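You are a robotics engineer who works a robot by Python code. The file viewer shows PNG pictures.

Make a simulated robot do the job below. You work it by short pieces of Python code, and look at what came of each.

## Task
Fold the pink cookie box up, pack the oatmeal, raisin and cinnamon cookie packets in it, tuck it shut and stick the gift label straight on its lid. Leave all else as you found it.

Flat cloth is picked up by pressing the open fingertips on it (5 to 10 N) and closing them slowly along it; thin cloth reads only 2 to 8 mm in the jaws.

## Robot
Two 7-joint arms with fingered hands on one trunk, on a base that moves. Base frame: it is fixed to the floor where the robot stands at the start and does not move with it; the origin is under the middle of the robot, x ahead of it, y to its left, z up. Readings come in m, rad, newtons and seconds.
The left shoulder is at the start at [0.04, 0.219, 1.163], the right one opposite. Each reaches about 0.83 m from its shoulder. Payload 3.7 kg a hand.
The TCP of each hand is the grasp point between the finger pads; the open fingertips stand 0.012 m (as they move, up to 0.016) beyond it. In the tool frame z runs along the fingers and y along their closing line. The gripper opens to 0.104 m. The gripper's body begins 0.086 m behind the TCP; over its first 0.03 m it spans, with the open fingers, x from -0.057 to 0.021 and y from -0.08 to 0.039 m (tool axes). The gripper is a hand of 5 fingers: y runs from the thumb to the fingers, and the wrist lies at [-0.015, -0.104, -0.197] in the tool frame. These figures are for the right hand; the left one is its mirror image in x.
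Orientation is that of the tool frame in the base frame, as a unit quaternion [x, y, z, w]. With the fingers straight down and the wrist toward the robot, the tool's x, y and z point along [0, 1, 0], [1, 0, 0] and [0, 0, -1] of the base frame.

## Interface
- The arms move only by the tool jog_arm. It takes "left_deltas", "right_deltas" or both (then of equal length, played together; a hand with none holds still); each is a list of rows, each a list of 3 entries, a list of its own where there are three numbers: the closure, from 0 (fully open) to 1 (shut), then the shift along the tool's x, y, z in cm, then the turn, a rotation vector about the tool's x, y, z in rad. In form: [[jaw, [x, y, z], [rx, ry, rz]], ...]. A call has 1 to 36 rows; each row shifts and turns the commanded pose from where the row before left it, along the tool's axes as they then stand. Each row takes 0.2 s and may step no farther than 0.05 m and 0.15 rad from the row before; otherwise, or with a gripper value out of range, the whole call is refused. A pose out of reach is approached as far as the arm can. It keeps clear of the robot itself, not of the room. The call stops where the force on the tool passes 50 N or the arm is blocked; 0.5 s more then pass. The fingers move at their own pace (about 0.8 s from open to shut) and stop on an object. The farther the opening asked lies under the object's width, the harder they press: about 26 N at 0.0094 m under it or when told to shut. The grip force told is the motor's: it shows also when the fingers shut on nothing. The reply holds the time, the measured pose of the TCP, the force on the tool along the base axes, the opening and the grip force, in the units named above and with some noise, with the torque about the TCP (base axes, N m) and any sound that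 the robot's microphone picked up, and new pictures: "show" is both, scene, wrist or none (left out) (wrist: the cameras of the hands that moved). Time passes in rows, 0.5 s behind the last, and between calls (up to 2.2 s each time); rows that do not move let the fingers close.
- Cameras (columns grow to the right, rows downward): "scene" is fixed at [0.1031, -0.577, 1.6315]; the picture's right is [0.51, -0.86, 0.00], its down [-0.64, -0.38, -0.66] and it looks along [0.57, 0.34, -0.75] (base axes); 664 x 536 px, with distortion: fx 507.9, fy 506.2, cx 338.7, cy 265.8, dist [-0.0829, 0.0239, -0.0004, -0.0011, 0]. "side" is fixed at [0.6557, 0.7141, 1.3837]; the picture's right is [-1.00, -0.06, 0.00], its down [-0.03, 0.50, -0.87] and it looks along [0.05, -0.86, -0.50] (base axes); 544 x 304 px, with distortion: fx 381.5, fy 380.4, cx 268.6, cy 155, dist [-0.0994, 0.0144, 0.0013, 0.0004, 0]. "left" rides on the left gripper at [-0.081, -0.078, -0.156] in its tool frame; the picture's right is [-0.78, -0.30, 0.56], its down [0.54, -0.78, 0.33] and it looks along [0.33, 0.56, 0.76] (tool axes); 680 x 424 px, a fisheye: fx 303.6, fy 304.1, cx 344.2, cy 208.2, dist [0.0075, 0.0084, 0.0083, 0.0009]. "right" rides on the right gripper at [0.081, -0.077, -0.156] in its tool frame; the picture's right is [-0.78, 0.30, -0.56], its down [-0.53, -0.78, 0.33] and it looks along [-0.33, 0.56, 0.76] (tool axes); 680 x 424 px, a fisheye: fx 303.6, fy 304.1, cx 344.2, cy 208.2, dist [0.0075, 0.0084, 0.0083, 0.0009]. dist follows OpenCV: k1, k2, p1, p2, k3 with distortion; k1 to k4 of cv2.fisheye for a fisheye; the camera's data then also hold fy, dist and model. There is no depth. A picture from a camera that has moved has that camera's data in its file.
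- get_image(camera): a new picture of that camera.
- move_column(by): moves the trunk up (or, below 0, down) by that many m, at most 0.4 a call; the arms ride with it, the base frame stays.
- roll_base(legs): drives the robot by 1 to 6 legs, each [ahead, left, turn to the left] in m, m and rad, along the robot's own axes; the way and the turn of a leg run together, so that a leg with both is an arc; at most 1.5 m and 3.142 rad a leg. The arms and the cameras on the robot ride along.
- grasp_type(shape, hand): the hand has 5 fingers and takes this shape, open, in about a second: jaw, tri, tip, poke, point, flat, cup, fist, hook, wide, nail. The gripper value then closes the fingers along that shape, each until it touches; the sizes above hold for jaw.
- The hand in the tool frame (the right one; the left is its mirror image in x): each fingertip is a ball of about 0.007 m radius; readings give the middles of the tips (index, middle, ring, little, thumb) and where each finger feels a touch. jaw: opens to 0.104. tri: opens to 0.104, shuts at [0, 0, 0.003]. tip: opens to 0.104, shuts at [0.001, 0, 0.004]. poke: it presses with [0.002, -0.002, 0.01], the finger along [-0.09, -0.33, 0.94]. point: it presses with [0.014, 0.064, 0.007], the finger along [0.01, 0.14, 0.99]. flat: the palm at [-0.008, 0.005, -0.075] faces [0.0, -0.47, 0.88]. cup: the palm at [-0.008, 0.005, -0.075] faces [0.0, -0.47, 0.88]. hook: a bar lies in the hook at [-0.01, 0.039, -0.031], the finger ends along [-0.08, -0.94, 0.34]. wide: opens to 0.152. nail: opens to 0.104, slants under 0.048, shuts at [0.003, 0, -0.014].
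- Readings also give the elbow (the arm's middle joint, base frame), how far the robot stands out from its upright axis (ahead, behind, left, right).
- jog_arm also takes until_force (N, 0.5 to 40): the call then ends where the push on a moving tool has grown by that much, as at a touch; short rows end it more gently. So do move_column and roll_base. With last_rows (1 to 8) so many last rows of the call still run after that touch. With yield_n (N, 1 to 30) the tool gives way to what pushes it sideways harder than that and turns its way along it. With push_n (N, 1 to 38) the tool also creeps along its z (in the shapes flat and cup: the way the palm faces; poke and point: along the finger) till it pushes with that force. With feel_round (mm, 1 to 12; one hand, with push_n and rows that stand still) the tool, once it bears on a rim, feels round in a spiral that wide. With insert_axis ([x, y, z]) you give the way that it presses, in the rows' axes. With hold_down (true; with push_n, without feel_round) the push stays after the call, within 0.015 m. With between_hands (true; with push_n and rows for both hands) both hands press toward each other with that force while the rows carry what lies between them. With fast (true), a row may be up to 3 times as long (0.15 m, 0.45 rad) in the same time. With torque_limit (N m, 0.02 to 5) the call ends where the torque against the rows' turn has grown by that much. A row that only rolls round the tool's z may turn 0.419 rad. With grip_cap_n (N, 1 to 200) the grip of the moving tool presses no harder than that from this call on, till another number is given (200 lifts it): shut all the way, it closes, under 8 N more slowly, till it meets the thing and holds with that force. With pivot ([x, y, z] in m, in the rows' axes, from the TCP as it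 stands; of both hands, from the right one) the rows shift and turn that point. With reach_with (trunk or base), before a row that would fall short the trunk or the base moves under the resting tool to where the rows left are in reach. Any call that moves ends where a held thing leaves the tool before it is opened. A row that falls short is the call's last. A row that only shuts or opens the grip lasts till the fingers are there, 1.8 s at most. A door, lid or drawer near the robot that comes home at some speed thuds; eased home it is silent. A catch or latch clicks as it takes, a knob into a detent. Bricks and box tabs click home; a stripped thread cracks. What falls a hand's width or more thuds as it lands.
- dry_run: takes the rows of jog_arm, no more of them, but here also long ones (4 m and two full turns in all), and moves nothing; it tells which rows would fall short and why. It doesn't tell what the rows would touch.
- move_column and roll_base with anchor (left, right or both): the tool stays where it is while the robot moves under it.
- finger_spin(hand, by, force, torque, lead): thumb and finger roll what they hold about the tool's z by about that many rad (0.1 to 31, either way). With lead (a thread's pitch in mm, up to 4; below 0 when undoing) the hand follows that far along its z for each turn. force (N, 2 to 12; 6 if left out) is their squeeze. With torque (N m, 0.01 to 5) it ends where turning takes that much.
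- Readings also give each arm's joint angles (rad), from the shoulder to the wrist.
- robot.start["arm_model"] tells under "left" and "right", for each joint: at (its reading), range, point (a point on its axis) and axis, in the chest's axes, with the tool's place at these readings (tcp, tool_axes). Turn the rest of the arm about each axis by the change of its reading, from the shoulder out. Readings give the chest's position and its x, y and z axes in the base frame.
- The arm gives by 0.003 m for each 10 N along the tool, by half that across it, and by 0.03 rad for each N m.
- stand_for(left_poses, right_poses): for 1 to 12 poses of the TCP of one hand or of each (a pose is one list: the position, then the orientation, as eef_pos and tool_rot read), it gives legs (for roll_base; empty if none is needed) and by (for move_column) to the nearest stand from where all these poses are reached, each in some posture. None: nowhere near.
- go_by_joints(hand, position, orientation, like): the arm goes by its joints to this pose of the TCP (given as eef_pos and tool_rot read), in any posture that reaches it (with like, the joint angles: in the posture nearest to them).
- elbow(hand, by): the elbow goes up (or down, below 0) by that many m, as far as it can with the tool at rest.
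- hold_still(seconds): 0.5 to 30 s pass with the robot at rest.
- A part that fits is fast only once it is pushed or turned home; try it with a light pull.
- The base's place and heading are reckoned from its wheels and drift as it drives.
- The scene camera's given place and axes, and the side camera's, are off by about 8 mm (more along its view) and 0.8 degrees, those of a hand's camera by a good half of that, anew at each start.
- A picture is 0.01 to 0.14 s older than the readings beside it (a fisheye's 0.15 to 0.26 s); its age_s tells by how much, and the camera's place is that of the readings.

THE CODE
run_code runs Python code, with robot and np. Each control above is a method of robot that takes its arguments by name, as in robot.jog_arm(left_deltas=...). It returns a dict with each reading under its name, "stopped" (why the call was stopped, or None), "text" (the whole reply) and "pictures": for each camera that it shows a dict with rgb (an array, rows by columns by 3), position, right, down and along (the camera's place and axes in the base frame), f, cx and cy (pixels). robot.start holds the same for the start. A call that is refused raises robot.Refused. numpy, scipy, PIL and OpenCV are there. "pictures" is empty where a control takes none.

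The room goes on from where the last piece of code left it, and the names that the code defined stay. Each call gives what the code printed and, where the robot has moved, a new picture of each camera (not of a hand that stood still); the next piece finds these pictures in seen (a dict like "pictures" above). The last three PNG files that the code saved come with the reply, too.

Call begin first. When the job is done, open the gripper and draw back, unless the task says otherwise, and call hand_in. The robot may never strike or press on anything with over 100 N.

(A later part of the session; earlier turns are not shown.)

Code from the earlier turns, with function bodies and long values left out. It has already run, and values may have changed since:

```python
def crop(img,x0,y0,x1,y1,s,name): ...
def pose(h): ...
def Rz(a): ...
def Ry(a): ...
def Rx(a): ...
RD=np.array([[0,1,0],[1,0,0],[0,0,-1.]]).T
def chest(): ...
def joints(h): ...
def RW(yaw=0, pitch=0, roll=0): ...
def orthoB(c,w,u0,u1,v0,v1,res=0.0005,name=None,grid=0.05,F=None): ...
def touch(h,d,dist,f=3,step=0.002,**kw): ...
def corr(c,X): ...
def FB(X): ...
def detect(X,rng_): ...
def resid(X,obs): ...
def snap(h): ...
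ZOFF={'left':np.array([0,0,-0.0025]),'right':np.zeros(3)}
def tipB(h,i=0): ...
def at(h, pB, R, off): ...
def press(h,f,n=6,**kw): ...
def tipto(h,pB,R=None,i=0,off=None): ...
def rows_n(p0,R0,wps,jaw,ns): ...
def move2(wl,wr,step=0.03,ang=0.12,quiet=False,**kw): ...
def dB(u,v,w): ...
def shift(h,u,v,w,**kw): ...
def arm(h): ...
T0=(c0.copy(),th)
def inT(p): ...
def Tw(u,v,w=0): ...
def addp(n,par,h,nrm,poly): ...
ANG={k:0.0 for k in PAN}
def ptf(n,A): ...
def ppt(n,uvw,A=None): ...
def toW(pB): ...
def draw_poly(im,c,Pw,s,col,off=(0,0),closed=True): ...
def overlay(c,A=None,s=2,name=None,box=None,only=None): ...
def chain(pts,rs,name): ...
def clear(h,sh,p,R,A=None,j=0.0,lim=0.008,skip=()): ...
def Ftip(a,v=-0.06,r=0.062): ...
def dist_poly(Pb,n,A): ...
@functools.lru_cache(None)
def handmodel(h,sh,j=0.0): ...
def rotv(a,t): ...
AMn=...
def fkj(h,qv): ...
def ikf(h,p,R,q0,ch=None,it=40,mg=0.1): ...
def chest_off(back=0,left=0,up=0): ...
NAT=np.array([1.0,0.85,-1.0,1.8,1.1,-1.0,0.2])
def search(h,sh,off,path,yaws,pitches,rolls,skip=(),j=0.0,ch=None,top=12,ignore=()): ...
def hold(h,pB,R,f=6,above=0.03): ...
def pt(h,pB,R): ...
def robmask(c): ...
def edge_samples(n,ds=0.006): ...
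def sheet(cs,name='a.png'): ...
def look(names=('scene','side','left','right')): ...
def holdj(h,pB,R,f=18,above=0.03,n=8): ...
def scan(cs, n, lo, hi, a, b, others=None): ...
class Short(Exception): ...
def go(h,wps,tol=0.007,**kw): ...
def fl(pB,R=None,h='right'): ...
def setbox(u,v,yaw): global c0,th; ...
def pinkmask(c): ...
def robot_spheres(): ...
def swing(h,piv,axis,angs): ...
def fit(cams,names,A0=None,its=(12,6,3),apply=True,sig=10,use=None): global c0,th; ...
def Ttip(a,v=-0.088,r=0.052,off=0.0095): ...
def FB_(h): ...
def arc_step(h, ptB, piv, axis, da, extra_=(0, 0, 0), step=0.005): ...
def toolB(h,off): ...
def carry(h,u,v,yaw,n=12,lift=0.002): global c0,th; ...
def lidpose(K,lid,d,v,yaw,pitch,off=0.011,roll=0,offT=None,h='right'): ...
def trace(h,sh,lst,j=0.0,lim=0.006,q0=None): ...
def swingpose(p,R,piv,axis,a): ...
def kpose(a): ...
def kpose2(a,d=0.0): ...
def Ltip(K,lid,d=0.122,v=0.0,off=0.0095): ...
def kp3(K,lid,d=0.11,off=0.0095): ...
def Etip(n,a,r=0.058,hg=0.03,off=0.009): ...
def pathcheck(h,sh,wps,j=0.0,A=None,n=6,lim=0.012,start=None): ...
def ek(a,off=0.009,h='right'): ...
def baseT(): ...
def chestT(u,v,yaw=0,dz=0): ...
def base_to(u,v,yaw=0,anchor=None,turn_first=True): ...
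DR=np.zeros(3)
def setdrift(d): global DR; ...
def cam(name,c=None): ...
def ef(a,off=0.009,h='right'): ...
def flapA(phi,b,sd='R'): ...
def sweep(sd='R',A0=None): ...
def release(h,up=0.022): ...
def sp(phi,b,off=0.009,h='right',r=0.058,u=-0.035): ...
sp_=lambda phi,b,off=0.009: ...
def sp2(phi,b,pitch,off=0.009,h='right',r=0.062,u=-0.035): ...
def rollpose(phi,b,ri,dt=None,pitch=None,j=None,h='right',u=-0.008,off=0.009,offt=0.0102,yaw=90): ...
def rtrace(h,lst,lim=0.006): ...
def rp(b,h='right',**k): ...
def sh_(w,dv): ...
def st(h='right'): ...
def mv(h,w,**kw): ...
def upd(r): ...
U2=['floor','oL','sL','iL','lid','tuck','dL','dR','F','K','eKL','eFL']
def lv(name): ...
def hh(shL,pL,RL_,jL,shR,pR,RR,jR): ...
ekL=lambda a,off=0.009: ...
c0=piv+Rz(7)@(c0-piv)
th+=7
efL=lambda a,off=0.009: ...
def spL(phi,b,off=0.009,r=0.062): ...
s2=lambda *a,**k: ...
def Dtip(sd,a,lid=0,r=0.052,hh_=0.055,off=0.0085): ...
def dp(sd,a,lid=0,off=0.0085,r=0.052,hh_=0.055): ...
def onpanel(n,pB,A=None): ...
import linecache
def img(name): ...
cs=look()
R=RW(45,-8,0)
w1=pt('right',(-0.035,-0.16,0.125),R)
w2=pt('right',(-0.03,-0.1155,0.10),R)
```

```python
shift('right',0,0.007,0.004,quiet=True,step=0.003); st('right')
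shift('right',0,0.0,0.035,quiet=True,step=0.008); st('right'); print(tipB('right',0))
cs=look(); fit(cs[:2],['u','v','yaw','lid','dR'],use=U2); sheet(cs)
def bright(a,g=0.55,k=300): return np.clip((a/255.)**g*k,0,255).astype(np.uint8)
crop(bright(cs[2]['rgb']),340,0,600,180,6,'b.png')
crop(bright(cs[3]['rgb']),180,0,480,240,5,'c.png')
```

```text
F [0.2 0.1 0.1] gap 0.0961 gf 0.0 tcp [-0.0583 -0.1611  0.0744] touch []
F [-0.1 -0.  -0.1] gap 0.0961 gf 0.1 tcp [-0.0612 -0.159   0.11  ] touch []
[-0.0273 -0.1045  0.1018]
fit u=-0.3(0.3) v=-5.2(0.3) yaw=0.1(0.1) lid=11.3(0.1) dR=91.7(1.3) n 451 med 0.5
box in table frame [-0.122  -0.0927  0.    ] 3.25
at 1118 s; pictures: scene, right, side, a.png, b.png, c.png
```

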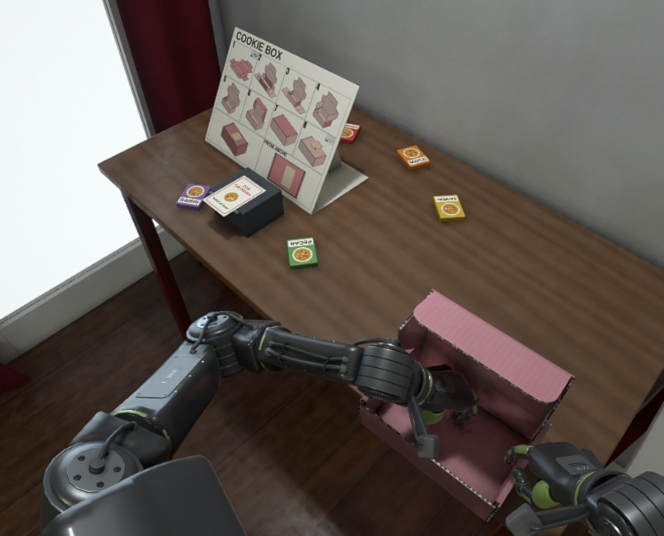

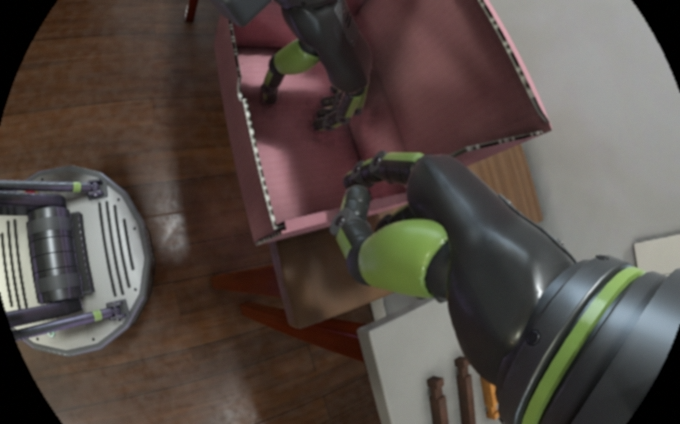

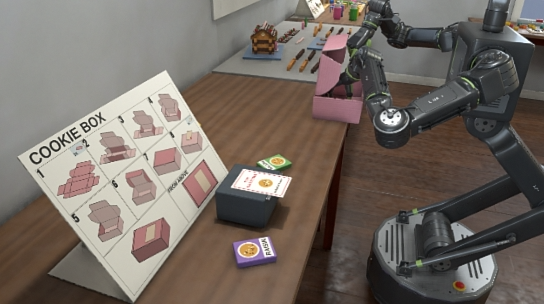

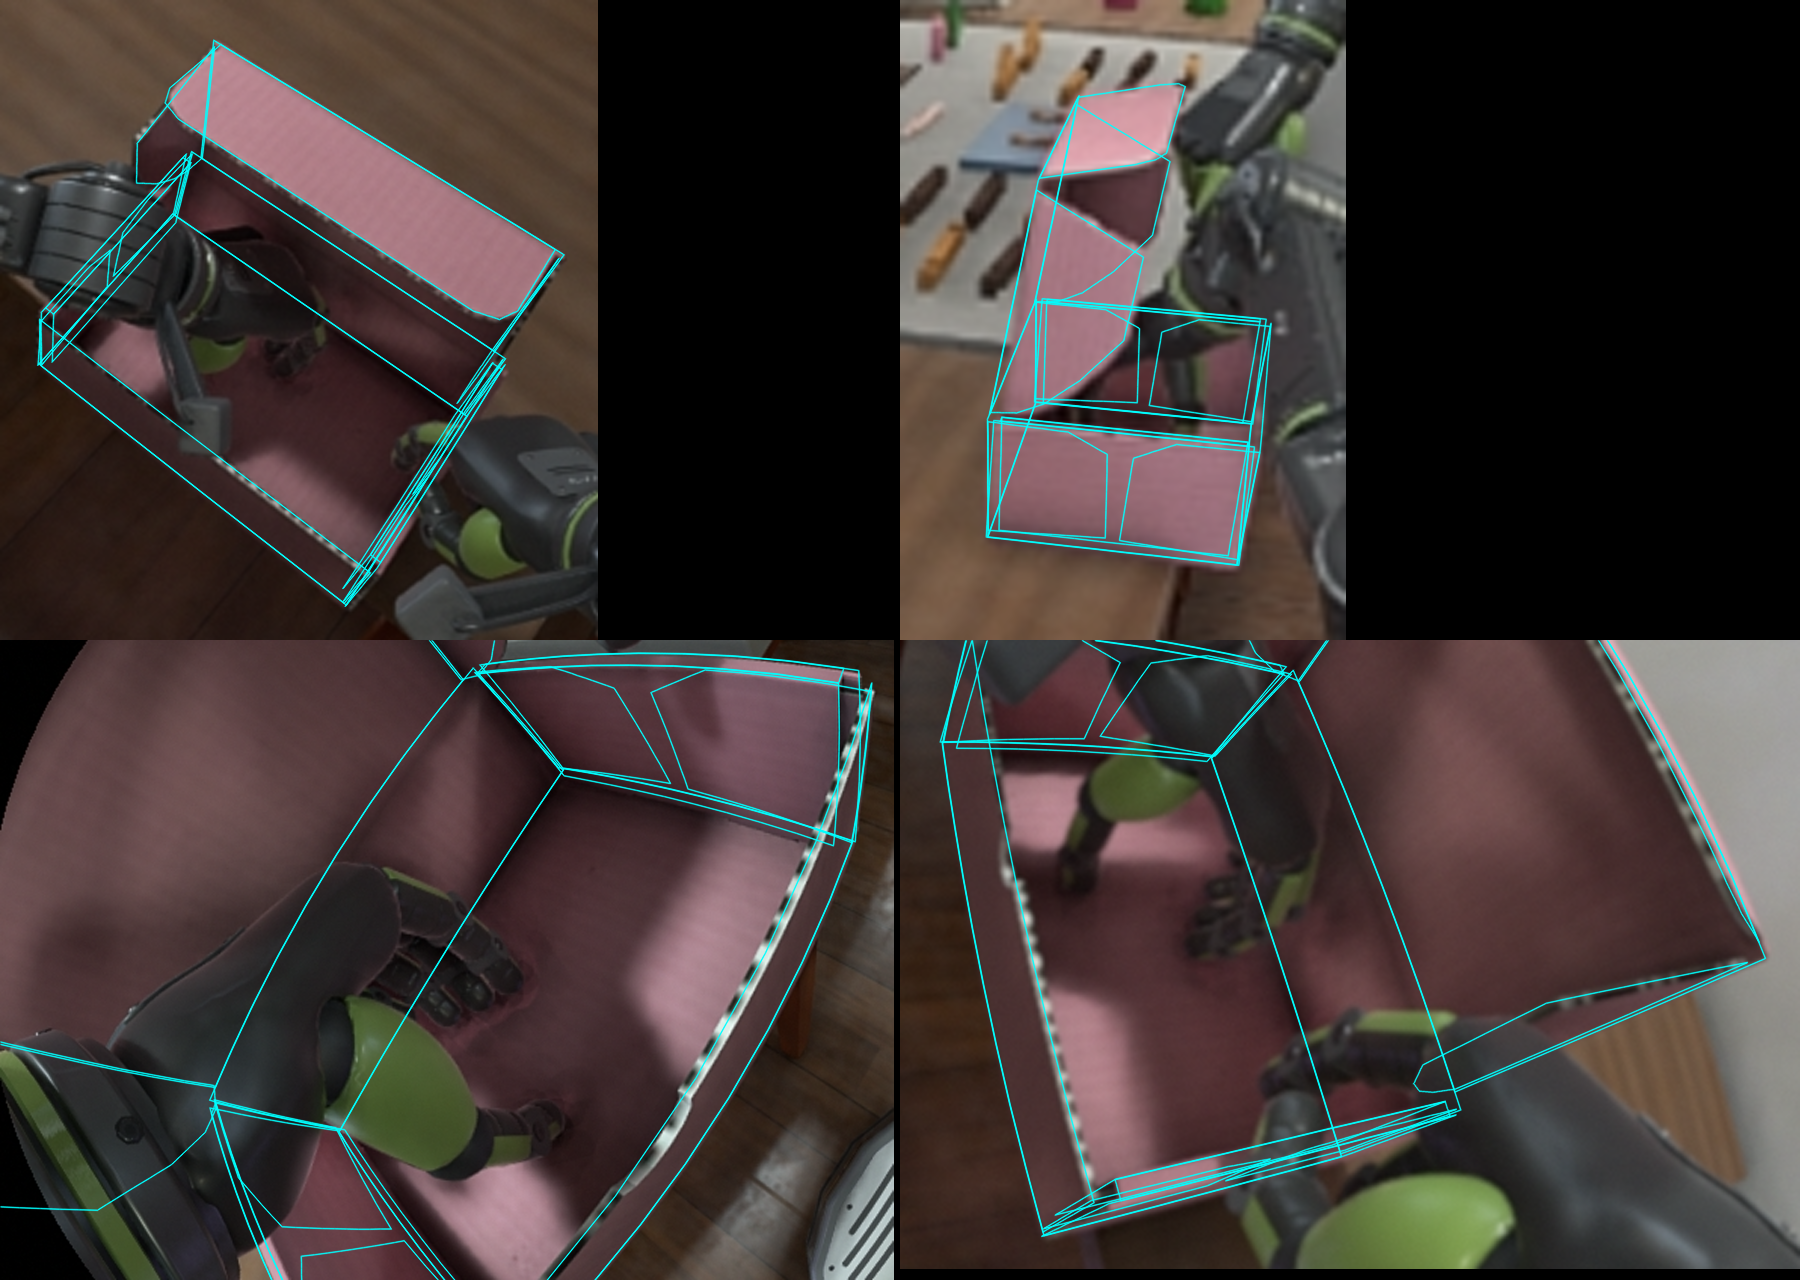

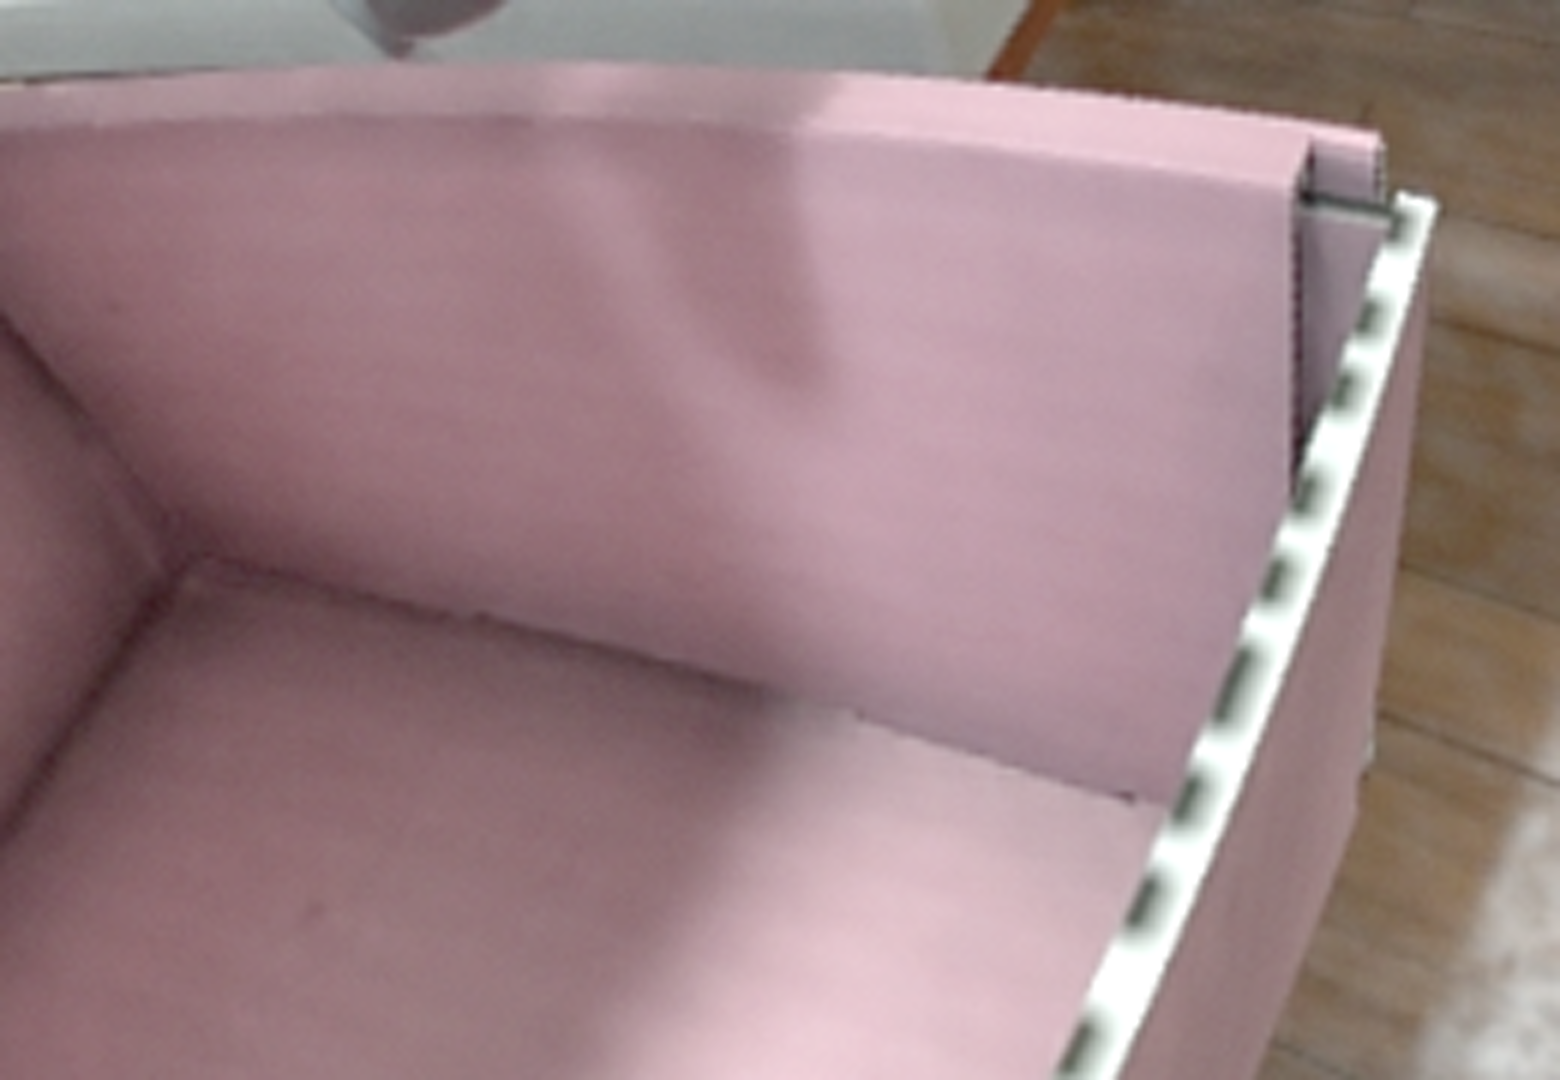

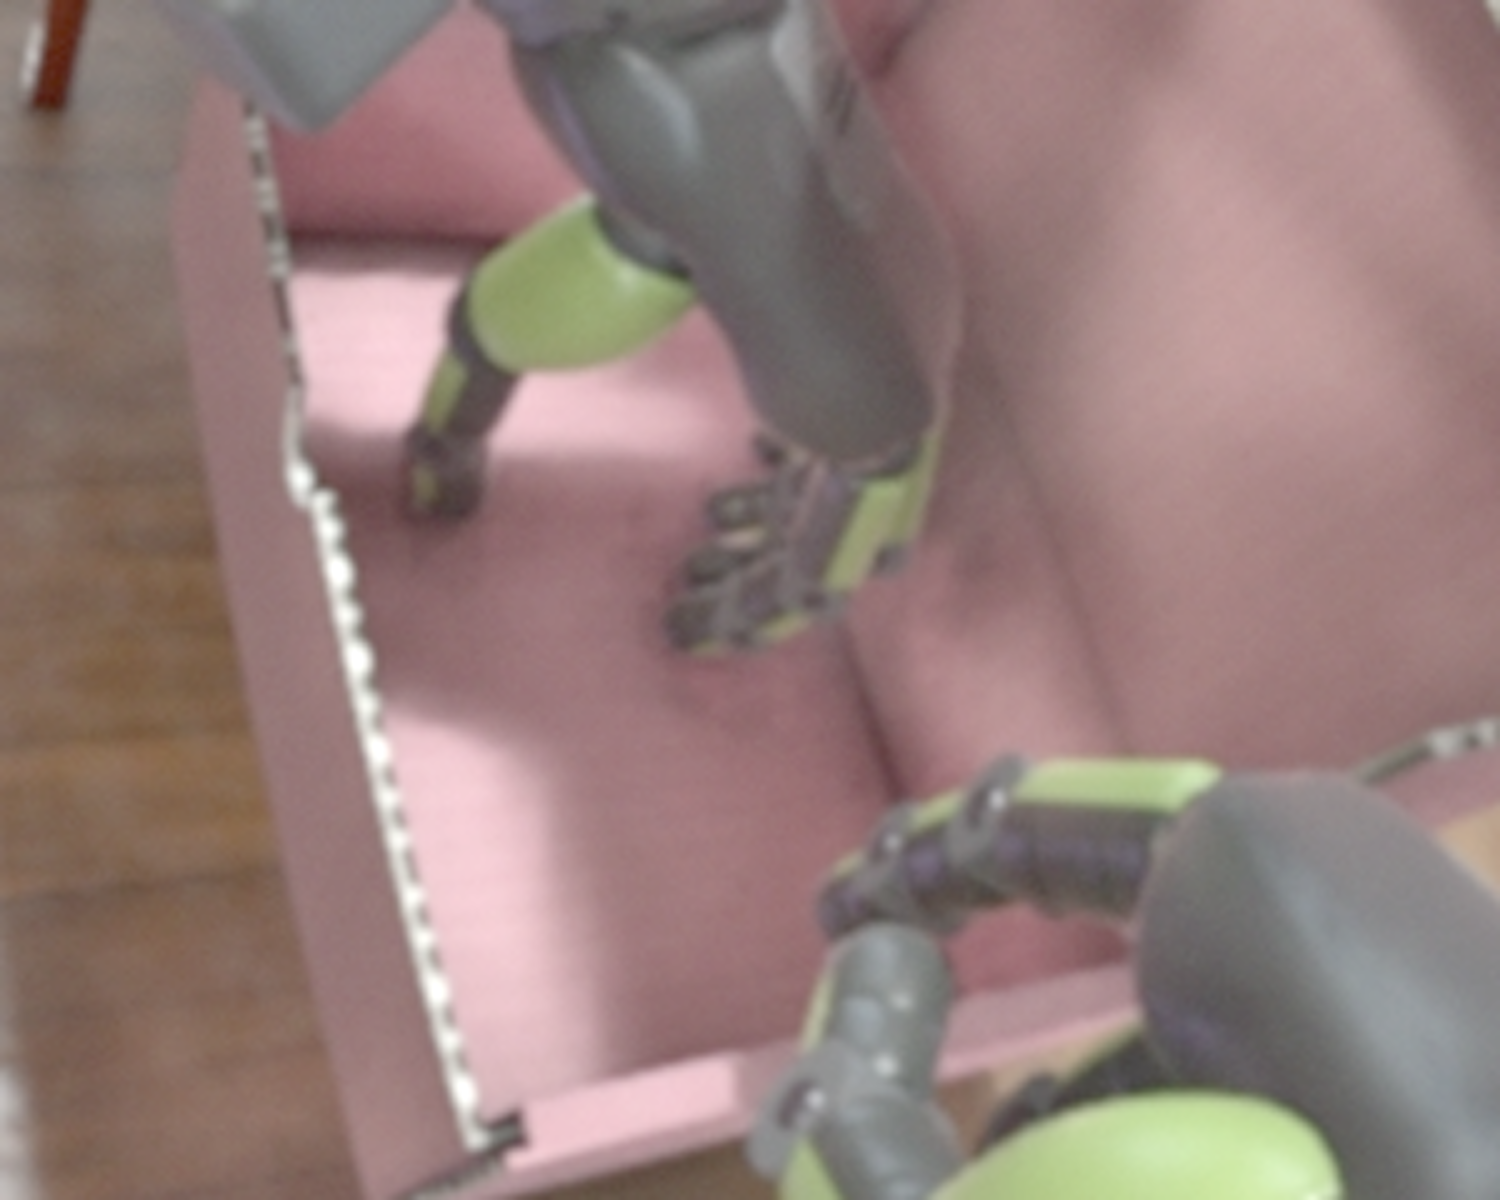

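```python
go('right',[(pose('right')[0]+dB(-0.03,-0.03,0.02),None),(pose('right')[0]+dB(-0.03,-0.13,0.03),None)],tol=0.012)
r=upd(robot.jog_arm(left_deltas=[[0.55,[0,0,0],[0,0,0]]]*6,push_n=6,hold_down=True)); st('left')
p,R=pose('left'); d=R.T@(Tw(0.052,0.0,0)-Tw(0,0,0))/8*100
r=upd(robot.jog_arm(left_deltas=[[0.55,[float(d[0]),float(d[1]),0],[0,0,0]]]*8+[[0.55,[0,0,0],[0,0,0]]],push_n=6,hold_down=True)); st('left')
b=inT(c0); setbox(b[0]+0.05,b[1],3.2)
cs=look(); fit(cs[:2],['u','v','yaw'],use=U2); fit(cs[:2],['u','v','yaw','lid'],use=U2); sheet(cs)
```

```text
F [ 0.2 -1.   5.2] gap 0.046 gf 0.0 tcp [0.0011 0.0145 0.0119] touch [None, [0.032, 0.008, 0.0], None, None, [-0.031, 0.031, -0.001]]
F [-2.2 -0.5  5.8] gap 0.0471 gf 0.0 tcp [0.0536 0.0116 0.0122] touch [None, [0.083, 0.006, 0.0], [0.118, 0.013, 0.052], None, [0.023, 0.027, 0.0]]
fit u=-7.4(0.2) v=1.4(0.3) yaw=-1.4(0.1) n 560 med 0.52
box in table frame [-0.0795 -0.0917  0.    ] 1.78
fit u=0.6(0.2) v=0.2(0.2) yaw=-0.0(0.1) lid=11.9(0.1) n 558 med 0.41
box in table frame [-0.0789 -0.0915  0.    ] 1.76
at 1125 s; pictures: scene, right, left, side, a.png
```

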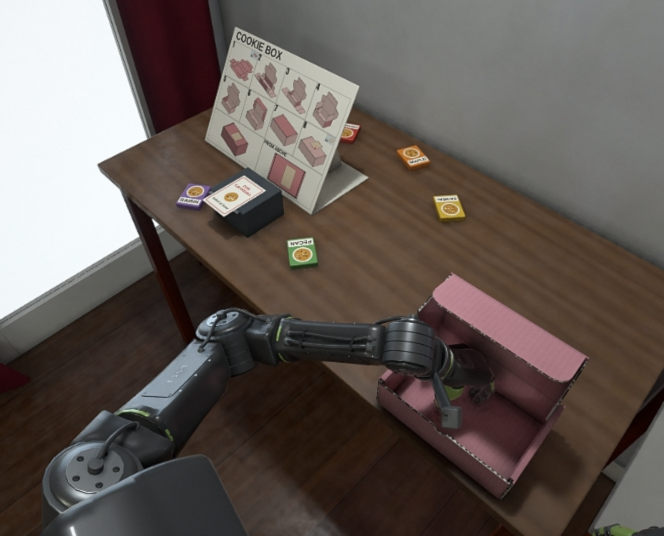

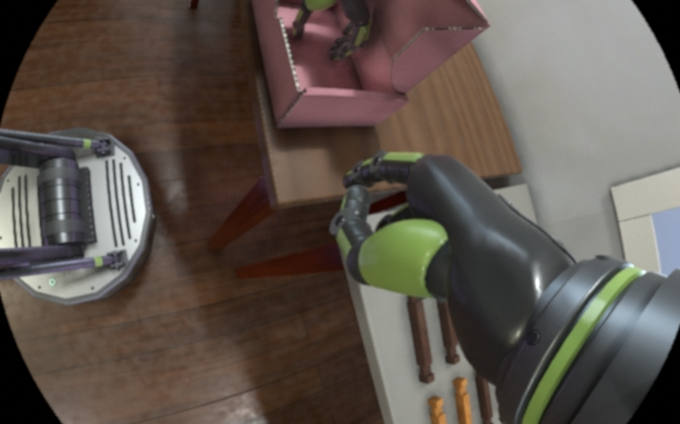

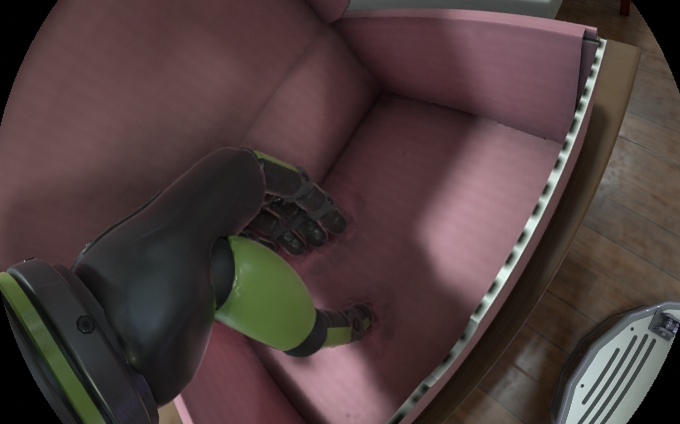

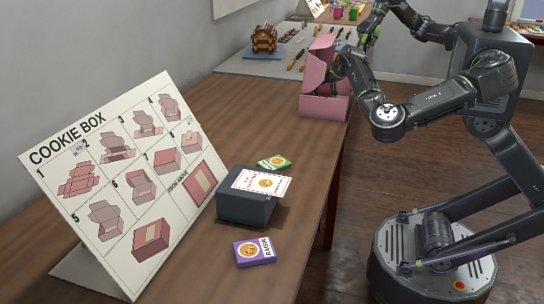

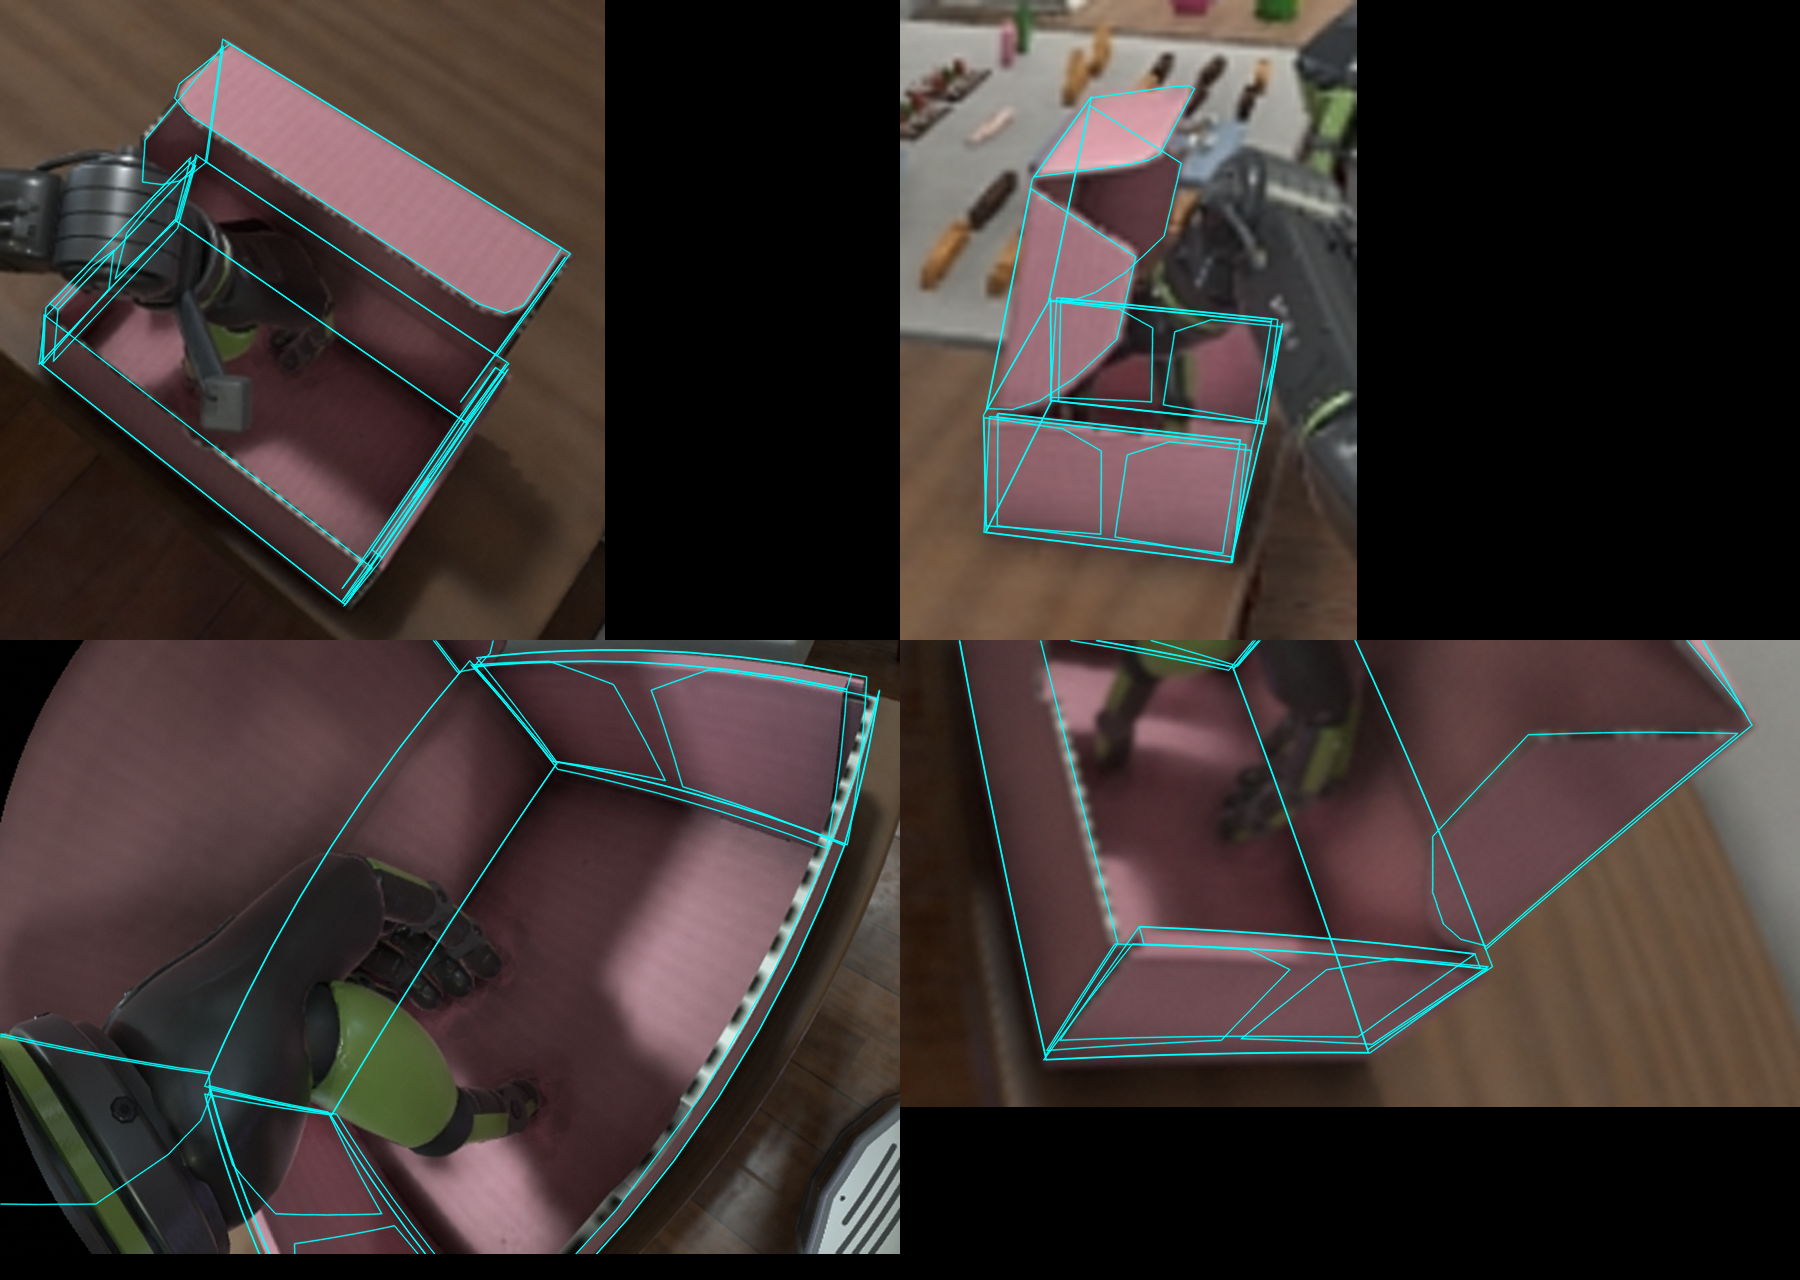

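```python
shift('left',-0.004,0,0.02,quiet=True,step=0.005); st('left')
pl,Rl_=pose('left')
wl=[(pl+dB(-0.025,0,0.025),None),(pl+dB(-0.06,0.0,0.10),None),(pl+dB(-0.09,0.12,0.13),None)]
pathcheck('left','jaw',wl,j=0.55,lim=0.02)
go('left',wl,tol=0.012)
cs=look(); fit(cs[:2],['u','v','yaw','lid','dL','dR'],use=U2)
print(T0,DR,ZOFF)
orthoB(cs[0],0.014,-0.2,0.5,0.1,0.9,0.0007,'b.png',F=Tw)
```

```text
F [ 0.  -0.1  0. ] gap 0.0471 gf 0.0 tcp [0.0064 0.0141 0.029 ] touch []
 seg 0 {} ik 0.0001 [ 1.17  0.45 -1.01  1.89  0.89 -1.53  0.69]
 seg 1 {'F': ('t2', 16), 'tuck': ('l0', 12)} ik 0.0 [ 1.3   0.42 -0.92  1.98  1.03 -1.71  0.78]
 seg 2 {'tuck': ('l0', 11), 'dL': ('l0', 16)} ik 0.0 [ 1.25  0.77 -0.69  2.14  1.28 -1.74  0.64]
fit u=1.2(0.2) v=-0.4(0.2) yaw=0.2(0.1) lid=11.9(0.1) dL=85.0(0.5) dR=91.1(0.9) n 719 med 0.43
box in table frame [-0.0777 -0.0918  0.    ] 1.96
(array([ 0.6151, -0.4926,  0.8455]), np.float64(-13.707393088919037)) [0.0022 0.0033 0.    ] {'left': array([ 0.0022,  0.0033, -0.0025]), 'right': array([0.0022, 0.0033, 0.    ])}
at 1130 s; pictures: scene, left, side, b.png
```

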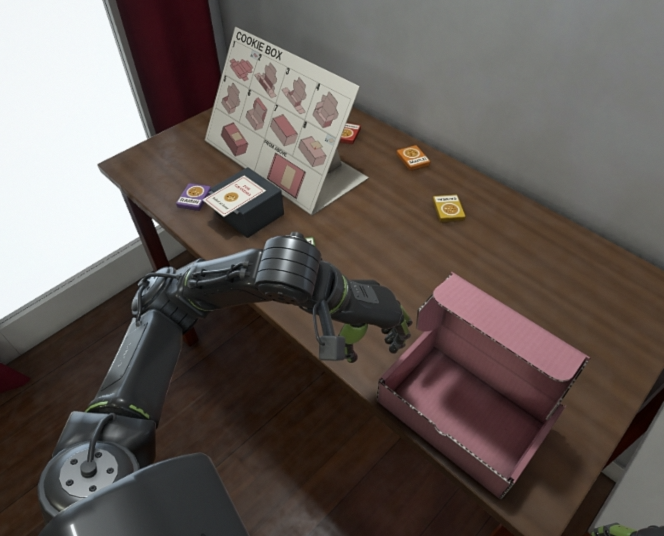

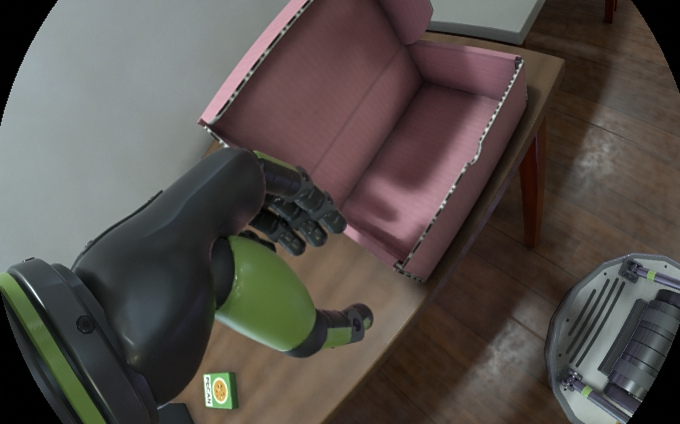

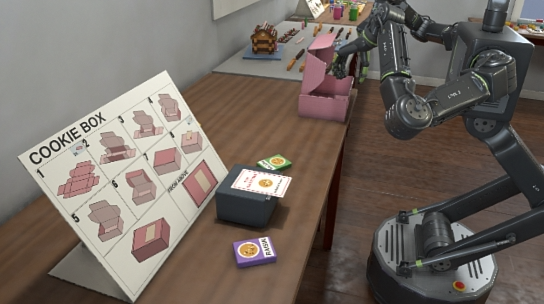

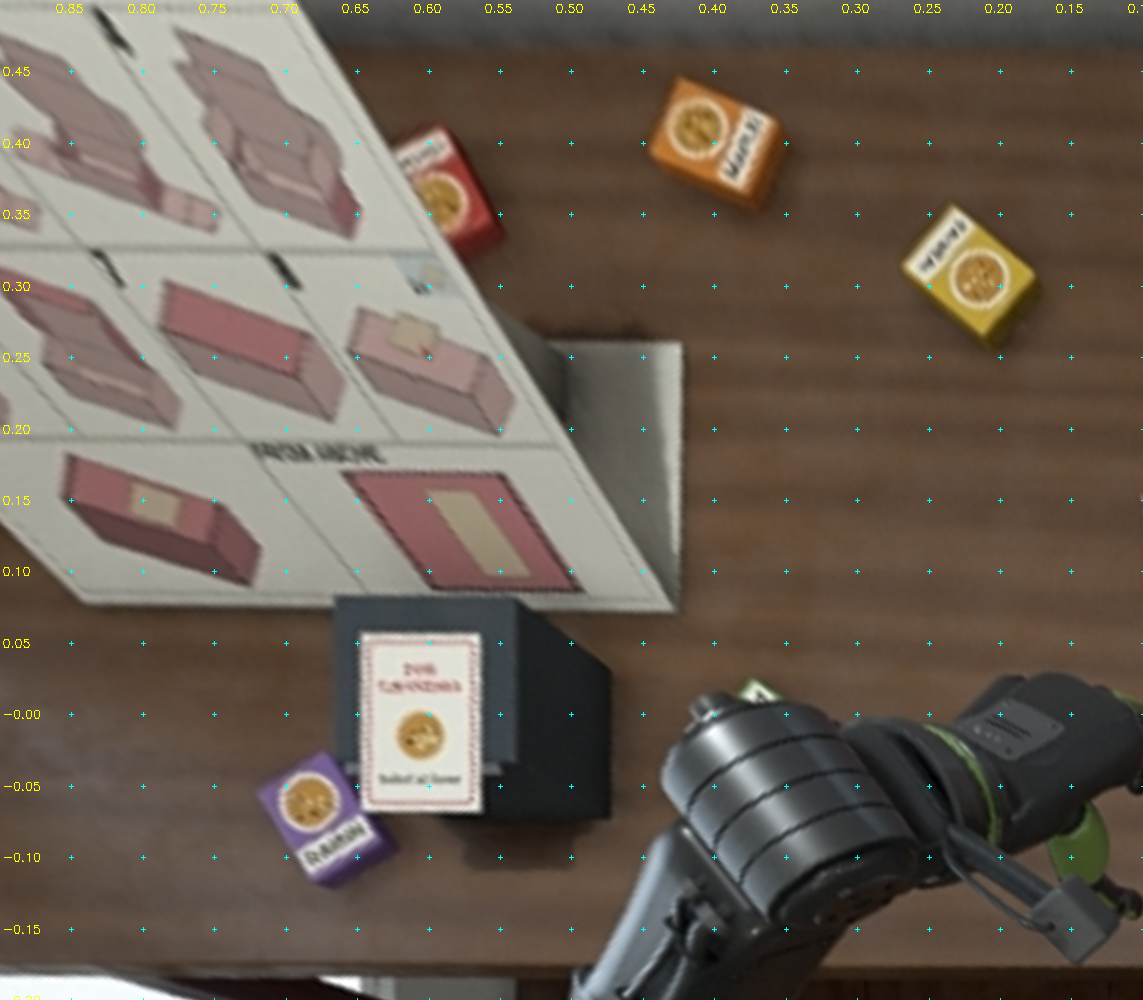

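```python
print(AMn['right'][5].round(2), NAT)
crop(cs[1]['rgb'],300,0,544,304,4,'b.png')
crop(cs[0]['rgb'],290,80,400,230,7,'c.png')
```

```text
[[-1.15  2.97]
 [-0.4   2.57]
 [-2.57  2.57]
 [ 0.03  2.51]
 [-2.86  2.86]
 [-2.01  2.01]
 [-3.    3.  ]] [ 1.    0.85 -1.    1.8   1.1  -1.    0.2 ]
at 1130 s; pictures: b.png, c.png
```

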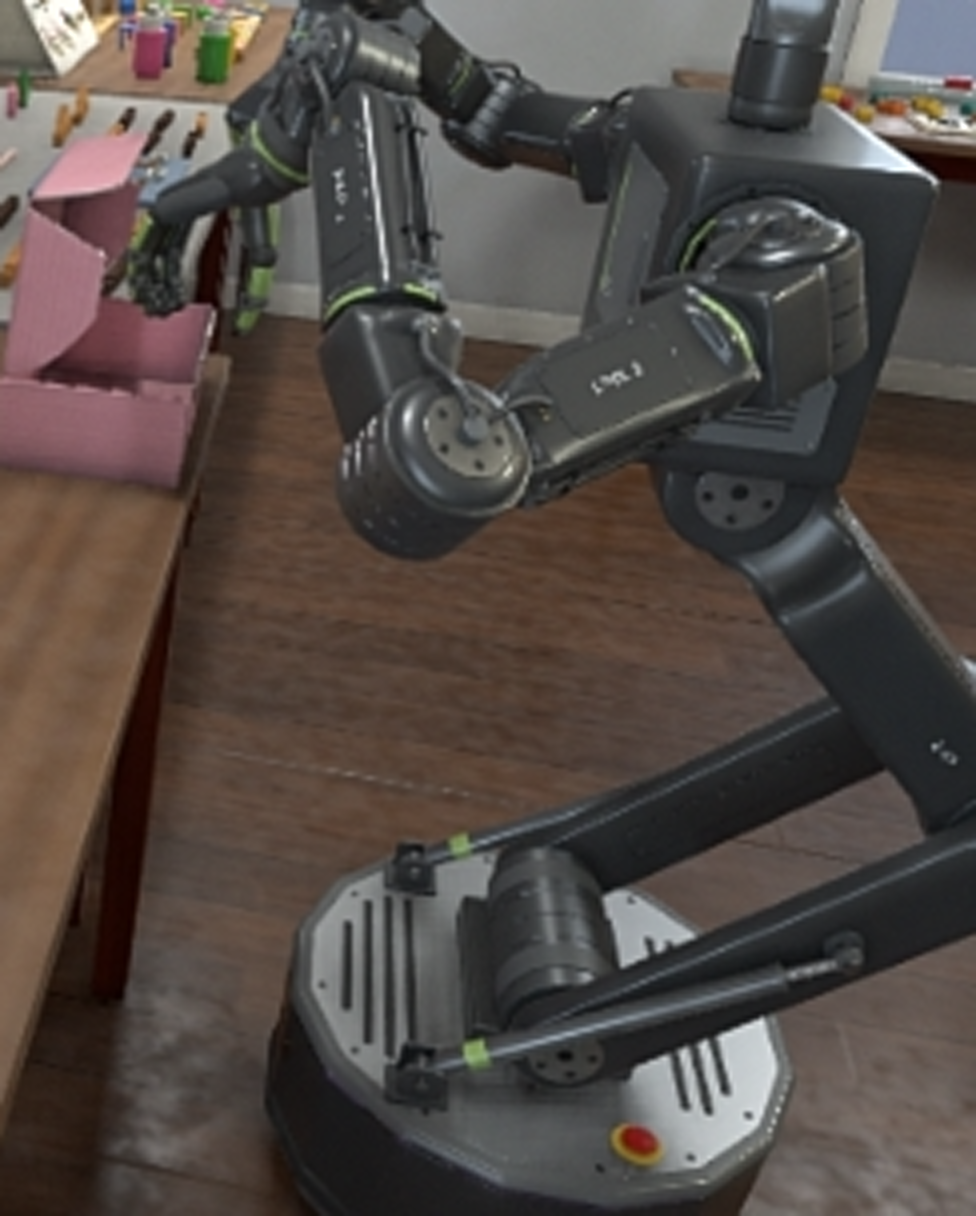

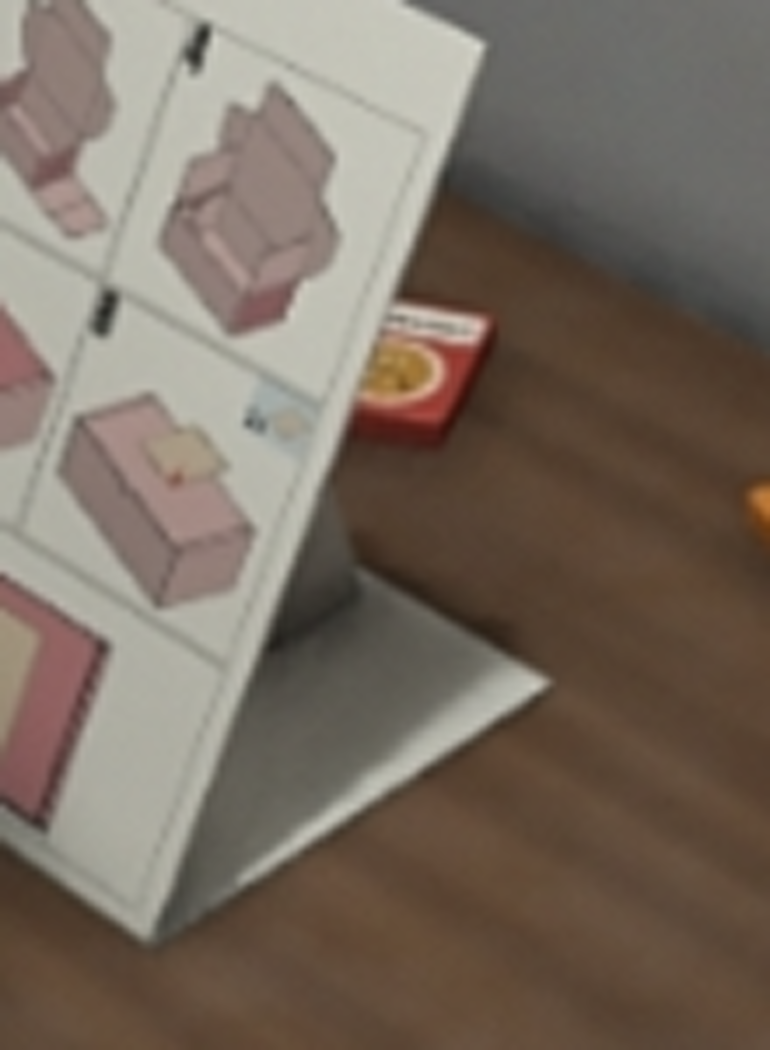

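```python
def RTw(yaw=0,pitch=0,roll=0): return Rz(T0[1]+yaw)@Ry(-pitch)@Rx(roll)@RD
def dbox(Pt,c,half,R=np.eye(3)):
    q_=np.abs((Pt-c)@R)-half; return np.linalg.norm(np.maximum(q_,0),axis=1)+np.minimum(q_.max(1),0)
_ca=np.degrees(np.arctan2(0.145,0.263))
OBS={'card':(np.array([0.158,0.642,0.131]),np.array([0.004,0.215,0.152]),Ry(_ca)),
     'gus':(np.array([0.215,0.64,0.08]),np.array([0.035,0.125,0.08]),np.eye(3)),
     'foot':(np.array([0.178,0.642,0.001]),np.array([0.096,0.215,0.003]),np.eye(3)),
     'disp':(np.array([-0.018,0.53,0.04]),np.array([0.053,0.056,0.041]),np.eye(3)),
     'label':(np.array([-0.05,0.53,0.081]),np.array([0.05,0.036,0.002]),np.eye(3)),
     'wall':(np.array([0.98,0.3,0.5]),np.array([0.5,2,2]),np.eye(3)),
     'maple':(np.array([0.403,0.40,0.007]),np.array([0.038,0.028,0.008]),Rz(-115)),
     'pecan':(np.array([-0.02,0.36,0.007]),np.array([0.045,0.045,0.008]),np.eye(3)),
     'table':(np.array([0.156,0.35,-0.0315]),np.array([0.324,0.66,0.03]),np.eye(3))}
print(Ry(_ca)@[0,0,1])
def armsph(h,q_,ch=None):
    cp,cR=ch or chest(); p,R,J,Ps=fkj(h,q_); Ps=cp+Ps@cR.T; sh_p,el,wr_=Ps[1],Ps[3],Ps[5]
    pts_=[sh_p+(el-sh_p)*s for s in np.linspace(0,1,6)]+[el+(wr_-el)*s for s in np.linspace(0.125,1,8)]
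    return np.array(pts_),np.array([.06,.05,.05,.05,.05,.062,.052,.048,.048,.048,.048,.048,.048,.05]),['up']*5+['elbow']+['fore']*7+['wr']
def envclear(h,q_,sh,j=0.0,ch=None,lim=0.04,box=True,tipskip=True):
    cp,cR=ch or chest(); p,R,J,Ps=fkj(h,q_); p=cp+cR@p; R=cR@R
    Pa,ra,na=armsph(h,q_,ch); Pm,rs,nm=handmodel(h,sh,j)
    W=np.vstack([Pa,p+Pm@R.T])-ZOFF[h]; rr=np.r_[ra,rs]; nn=list(na)+list(nm); Pt=(W-T0[0])@Rz(T0[1]); out={}
    for k,(c,hf,Ro) in OBS.items():
        d=dbox(Pt,c,hf,Ro)-rr
        if k=='table' and tipskip: d=np.where([n_[-1] in '12' and len(n_)==2 for n_ in nn],9,d)
        i=int(np.argmin(d))
        if d[i]<lim: out[k]=(nn[i],int(round(d[i]*1000)))
    if box:
        Pb=(W-c0)@Rz(th)
        if np.linalg.norm(Pb-[0,0,0.1],axis=1).min()<0.3:
            for n in ('F','K','lid','tuck','oL','oR','iL','iR','dL','dR'):
                d=dist_poly(Pb,n,ANG)-rr; i=int(np.argmin(d))
                if d[i]<lim: out[n]=(nn[i],int(round(d[i]*1000)))
    return out
def TP(h,u,v,w): return Tw(u,v,w)+ZOFF[h]
res=[]
for dz in (0.0,0.09):
 for bu in (-0.36,):
  for bv in (0.15,0.3,0.45):
   for by in (20,40,60):
    ch=chestT(bu,bv,by,dz)
    for (y,pi,ro) in ((28,0,25),(28,10,25),(28,20,25),(28,30,20),(80,15,0),(95,10,0),(118,0,-15)):
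      for q0 in (NAT,[1.3,1.0,-0.3,0.8,1.0,-1.0,0.2]):
        R=RTw(y,pi,ro); q_,e=ikf('right',TP('right',0.368,0.598,0.011),R,q0,ch)
        if e<0.002:
            c=envclear('right',q_,'jaw',0.1,ch,lim=0.08); c.pop('table',None); c.pop('foot',None)
            res.append((min([v[1] for v in c.values()]+[80]),dz,bu,bv,by,(y,pi,ro),c,q_.round(2)))
res.sort(key=lambda a:-a[0])
for x in res[:14]: print(x)
print(Rz(T0[1]).T@RTw(0,0,25)@[0,0,-1])
```

```text
[0.4828 0.     0.8757]
(32, 0.0, -0.36, 0.3, 60, (28, 0, 25), {'card': ('fore', 37), 'gus': ('cam', 32), 'wall': ('l0', 40)}, array([ 1.  ,  1.02, -0.75,  1.16,  1.16, -0.97,  0.69]))
(32, 0.0, -0.36, 0.3, 60, (28, 0, 25), {'card': ('fore', 34), 'gus': ('cam', 32), 'wall': ('l0', 40)}, array([ 0.86,  0.9 , -0.39,  1.15,  0.97, -1.11,  0.6 ]))
(30, 0.0, -0.36, 0.3, 60, (95, 10, 0), {'card': ('fore', 34), 'gus': ('cam', 30), 'wall': ('wr', 35)}, array([ 1.28,  0.83, -0.85,  0.54,  1.76, -1.22, -1.11]))
(30, 0.0, -0.36, 0.45, 60, (95, 10, 0), {'card': ('fore', 34), 'gus': ('cam', 30), 'wall': ('wr', 35)}, array([ 0.92,  1.3 , -0.78,  0.99,  2.07, -1.19, -1.12]))
(30, 0.0, -0.36, 0.45, 60, (95, 10, 0), {'card': ('fore', 31), 'gus': ('cam', 30), 'wall': ('wr', 35)}, array([ 0.67,  1.12, -0.16,  0.99,  1.67, -1.39, -1.06]))
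(28, 0.0, -0.36, 0.3, 60, (95, 10, 0), {'card': ('fore', 28), 'gus': ('cam', 30), 'wall': ('wr', 35)}, array([ 1.19,  0.76, -0.43,  0.54,  1.4 , -1.32, -1.11]))
(25, 0.09, -0.36, 0.3, 60, (28, 0, 25), {'card': ('fore', 25), 'gus': ('cam', 31), 'wall': ('l0', 40)}, array([ 0.86,  0.96, -0.78,  1.05,  1.17, -0.77,  0.64]))
(24, 0.0, -0.36, 0.45, 60, (28, 0, 25), {'card': ('fore', 24), 'gus': ('cam', 32), 'wall': ('l0', 40)}, array([ 0.14,  1.33,  0.  ,  1.45,  1.39, -0.92,  0.56]))
(22, 0.09, -0.36, 0.3, 60, (28, 0, 25), {'card': ('fore', 22), 'gus': ('cam', 32), 'wall': ('l0', 40)}, array([ 0.73,  0.83, -0.39,  1.05,  0.97, -0.91,  0.53]))
(19, 0.0, -0.36, 0.45, 60, (28, 0, 25), {'card': ('fore', 19), 'gus': ('cam', 32), 'wall': ('l0', 40)}, array([ 0.64,  1.52, -0.74,  1.45,  1.6 , -0.71,  0.58]))
(18, 0.0, -0.36, 0.45, 40, (28, 0, 25), {'card': ('fore', 18), 'gus': ('cam', 32), 'wall': ('l0', 40)}, array([ 1.09,  0.84, -0.83,  1.13,  1.26, -1.01,  0.46]))
(18, 0.0, -0.36, 0.45, 60, (118, 0, -15), {'card': ('fore', 18), 'gus': ('cam', 42), 'wall': ('wr', 46)}, array([ 1.01,  1.27, -0.83,  1.04,  1.92, -1.29, -1.47]))
(17, 0.09, -0.36, 0.45, 60, (95, 10, 0), {'card': ('fore', 17), 'gus': ('cam', 30), 'wall': ('wr', 35)}, array([ 0.79,  1.21, -0.83,  0.87,  2.18, -1.07, -1.31]))
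(16, 0.0, -0.36, 0.45, 60, (118, 0, -15), {'card': ('fore', 16), 'gus': ('cam', 43), 'wall': ('wr', 45)}, array([ 0.76,  1.12, -0.26,  1.04,  1.59, -1.48, -1.43]))
[-0.     -0.4226  0.9063]
at 1130 s; pictures: none, as the robot has not moved
```

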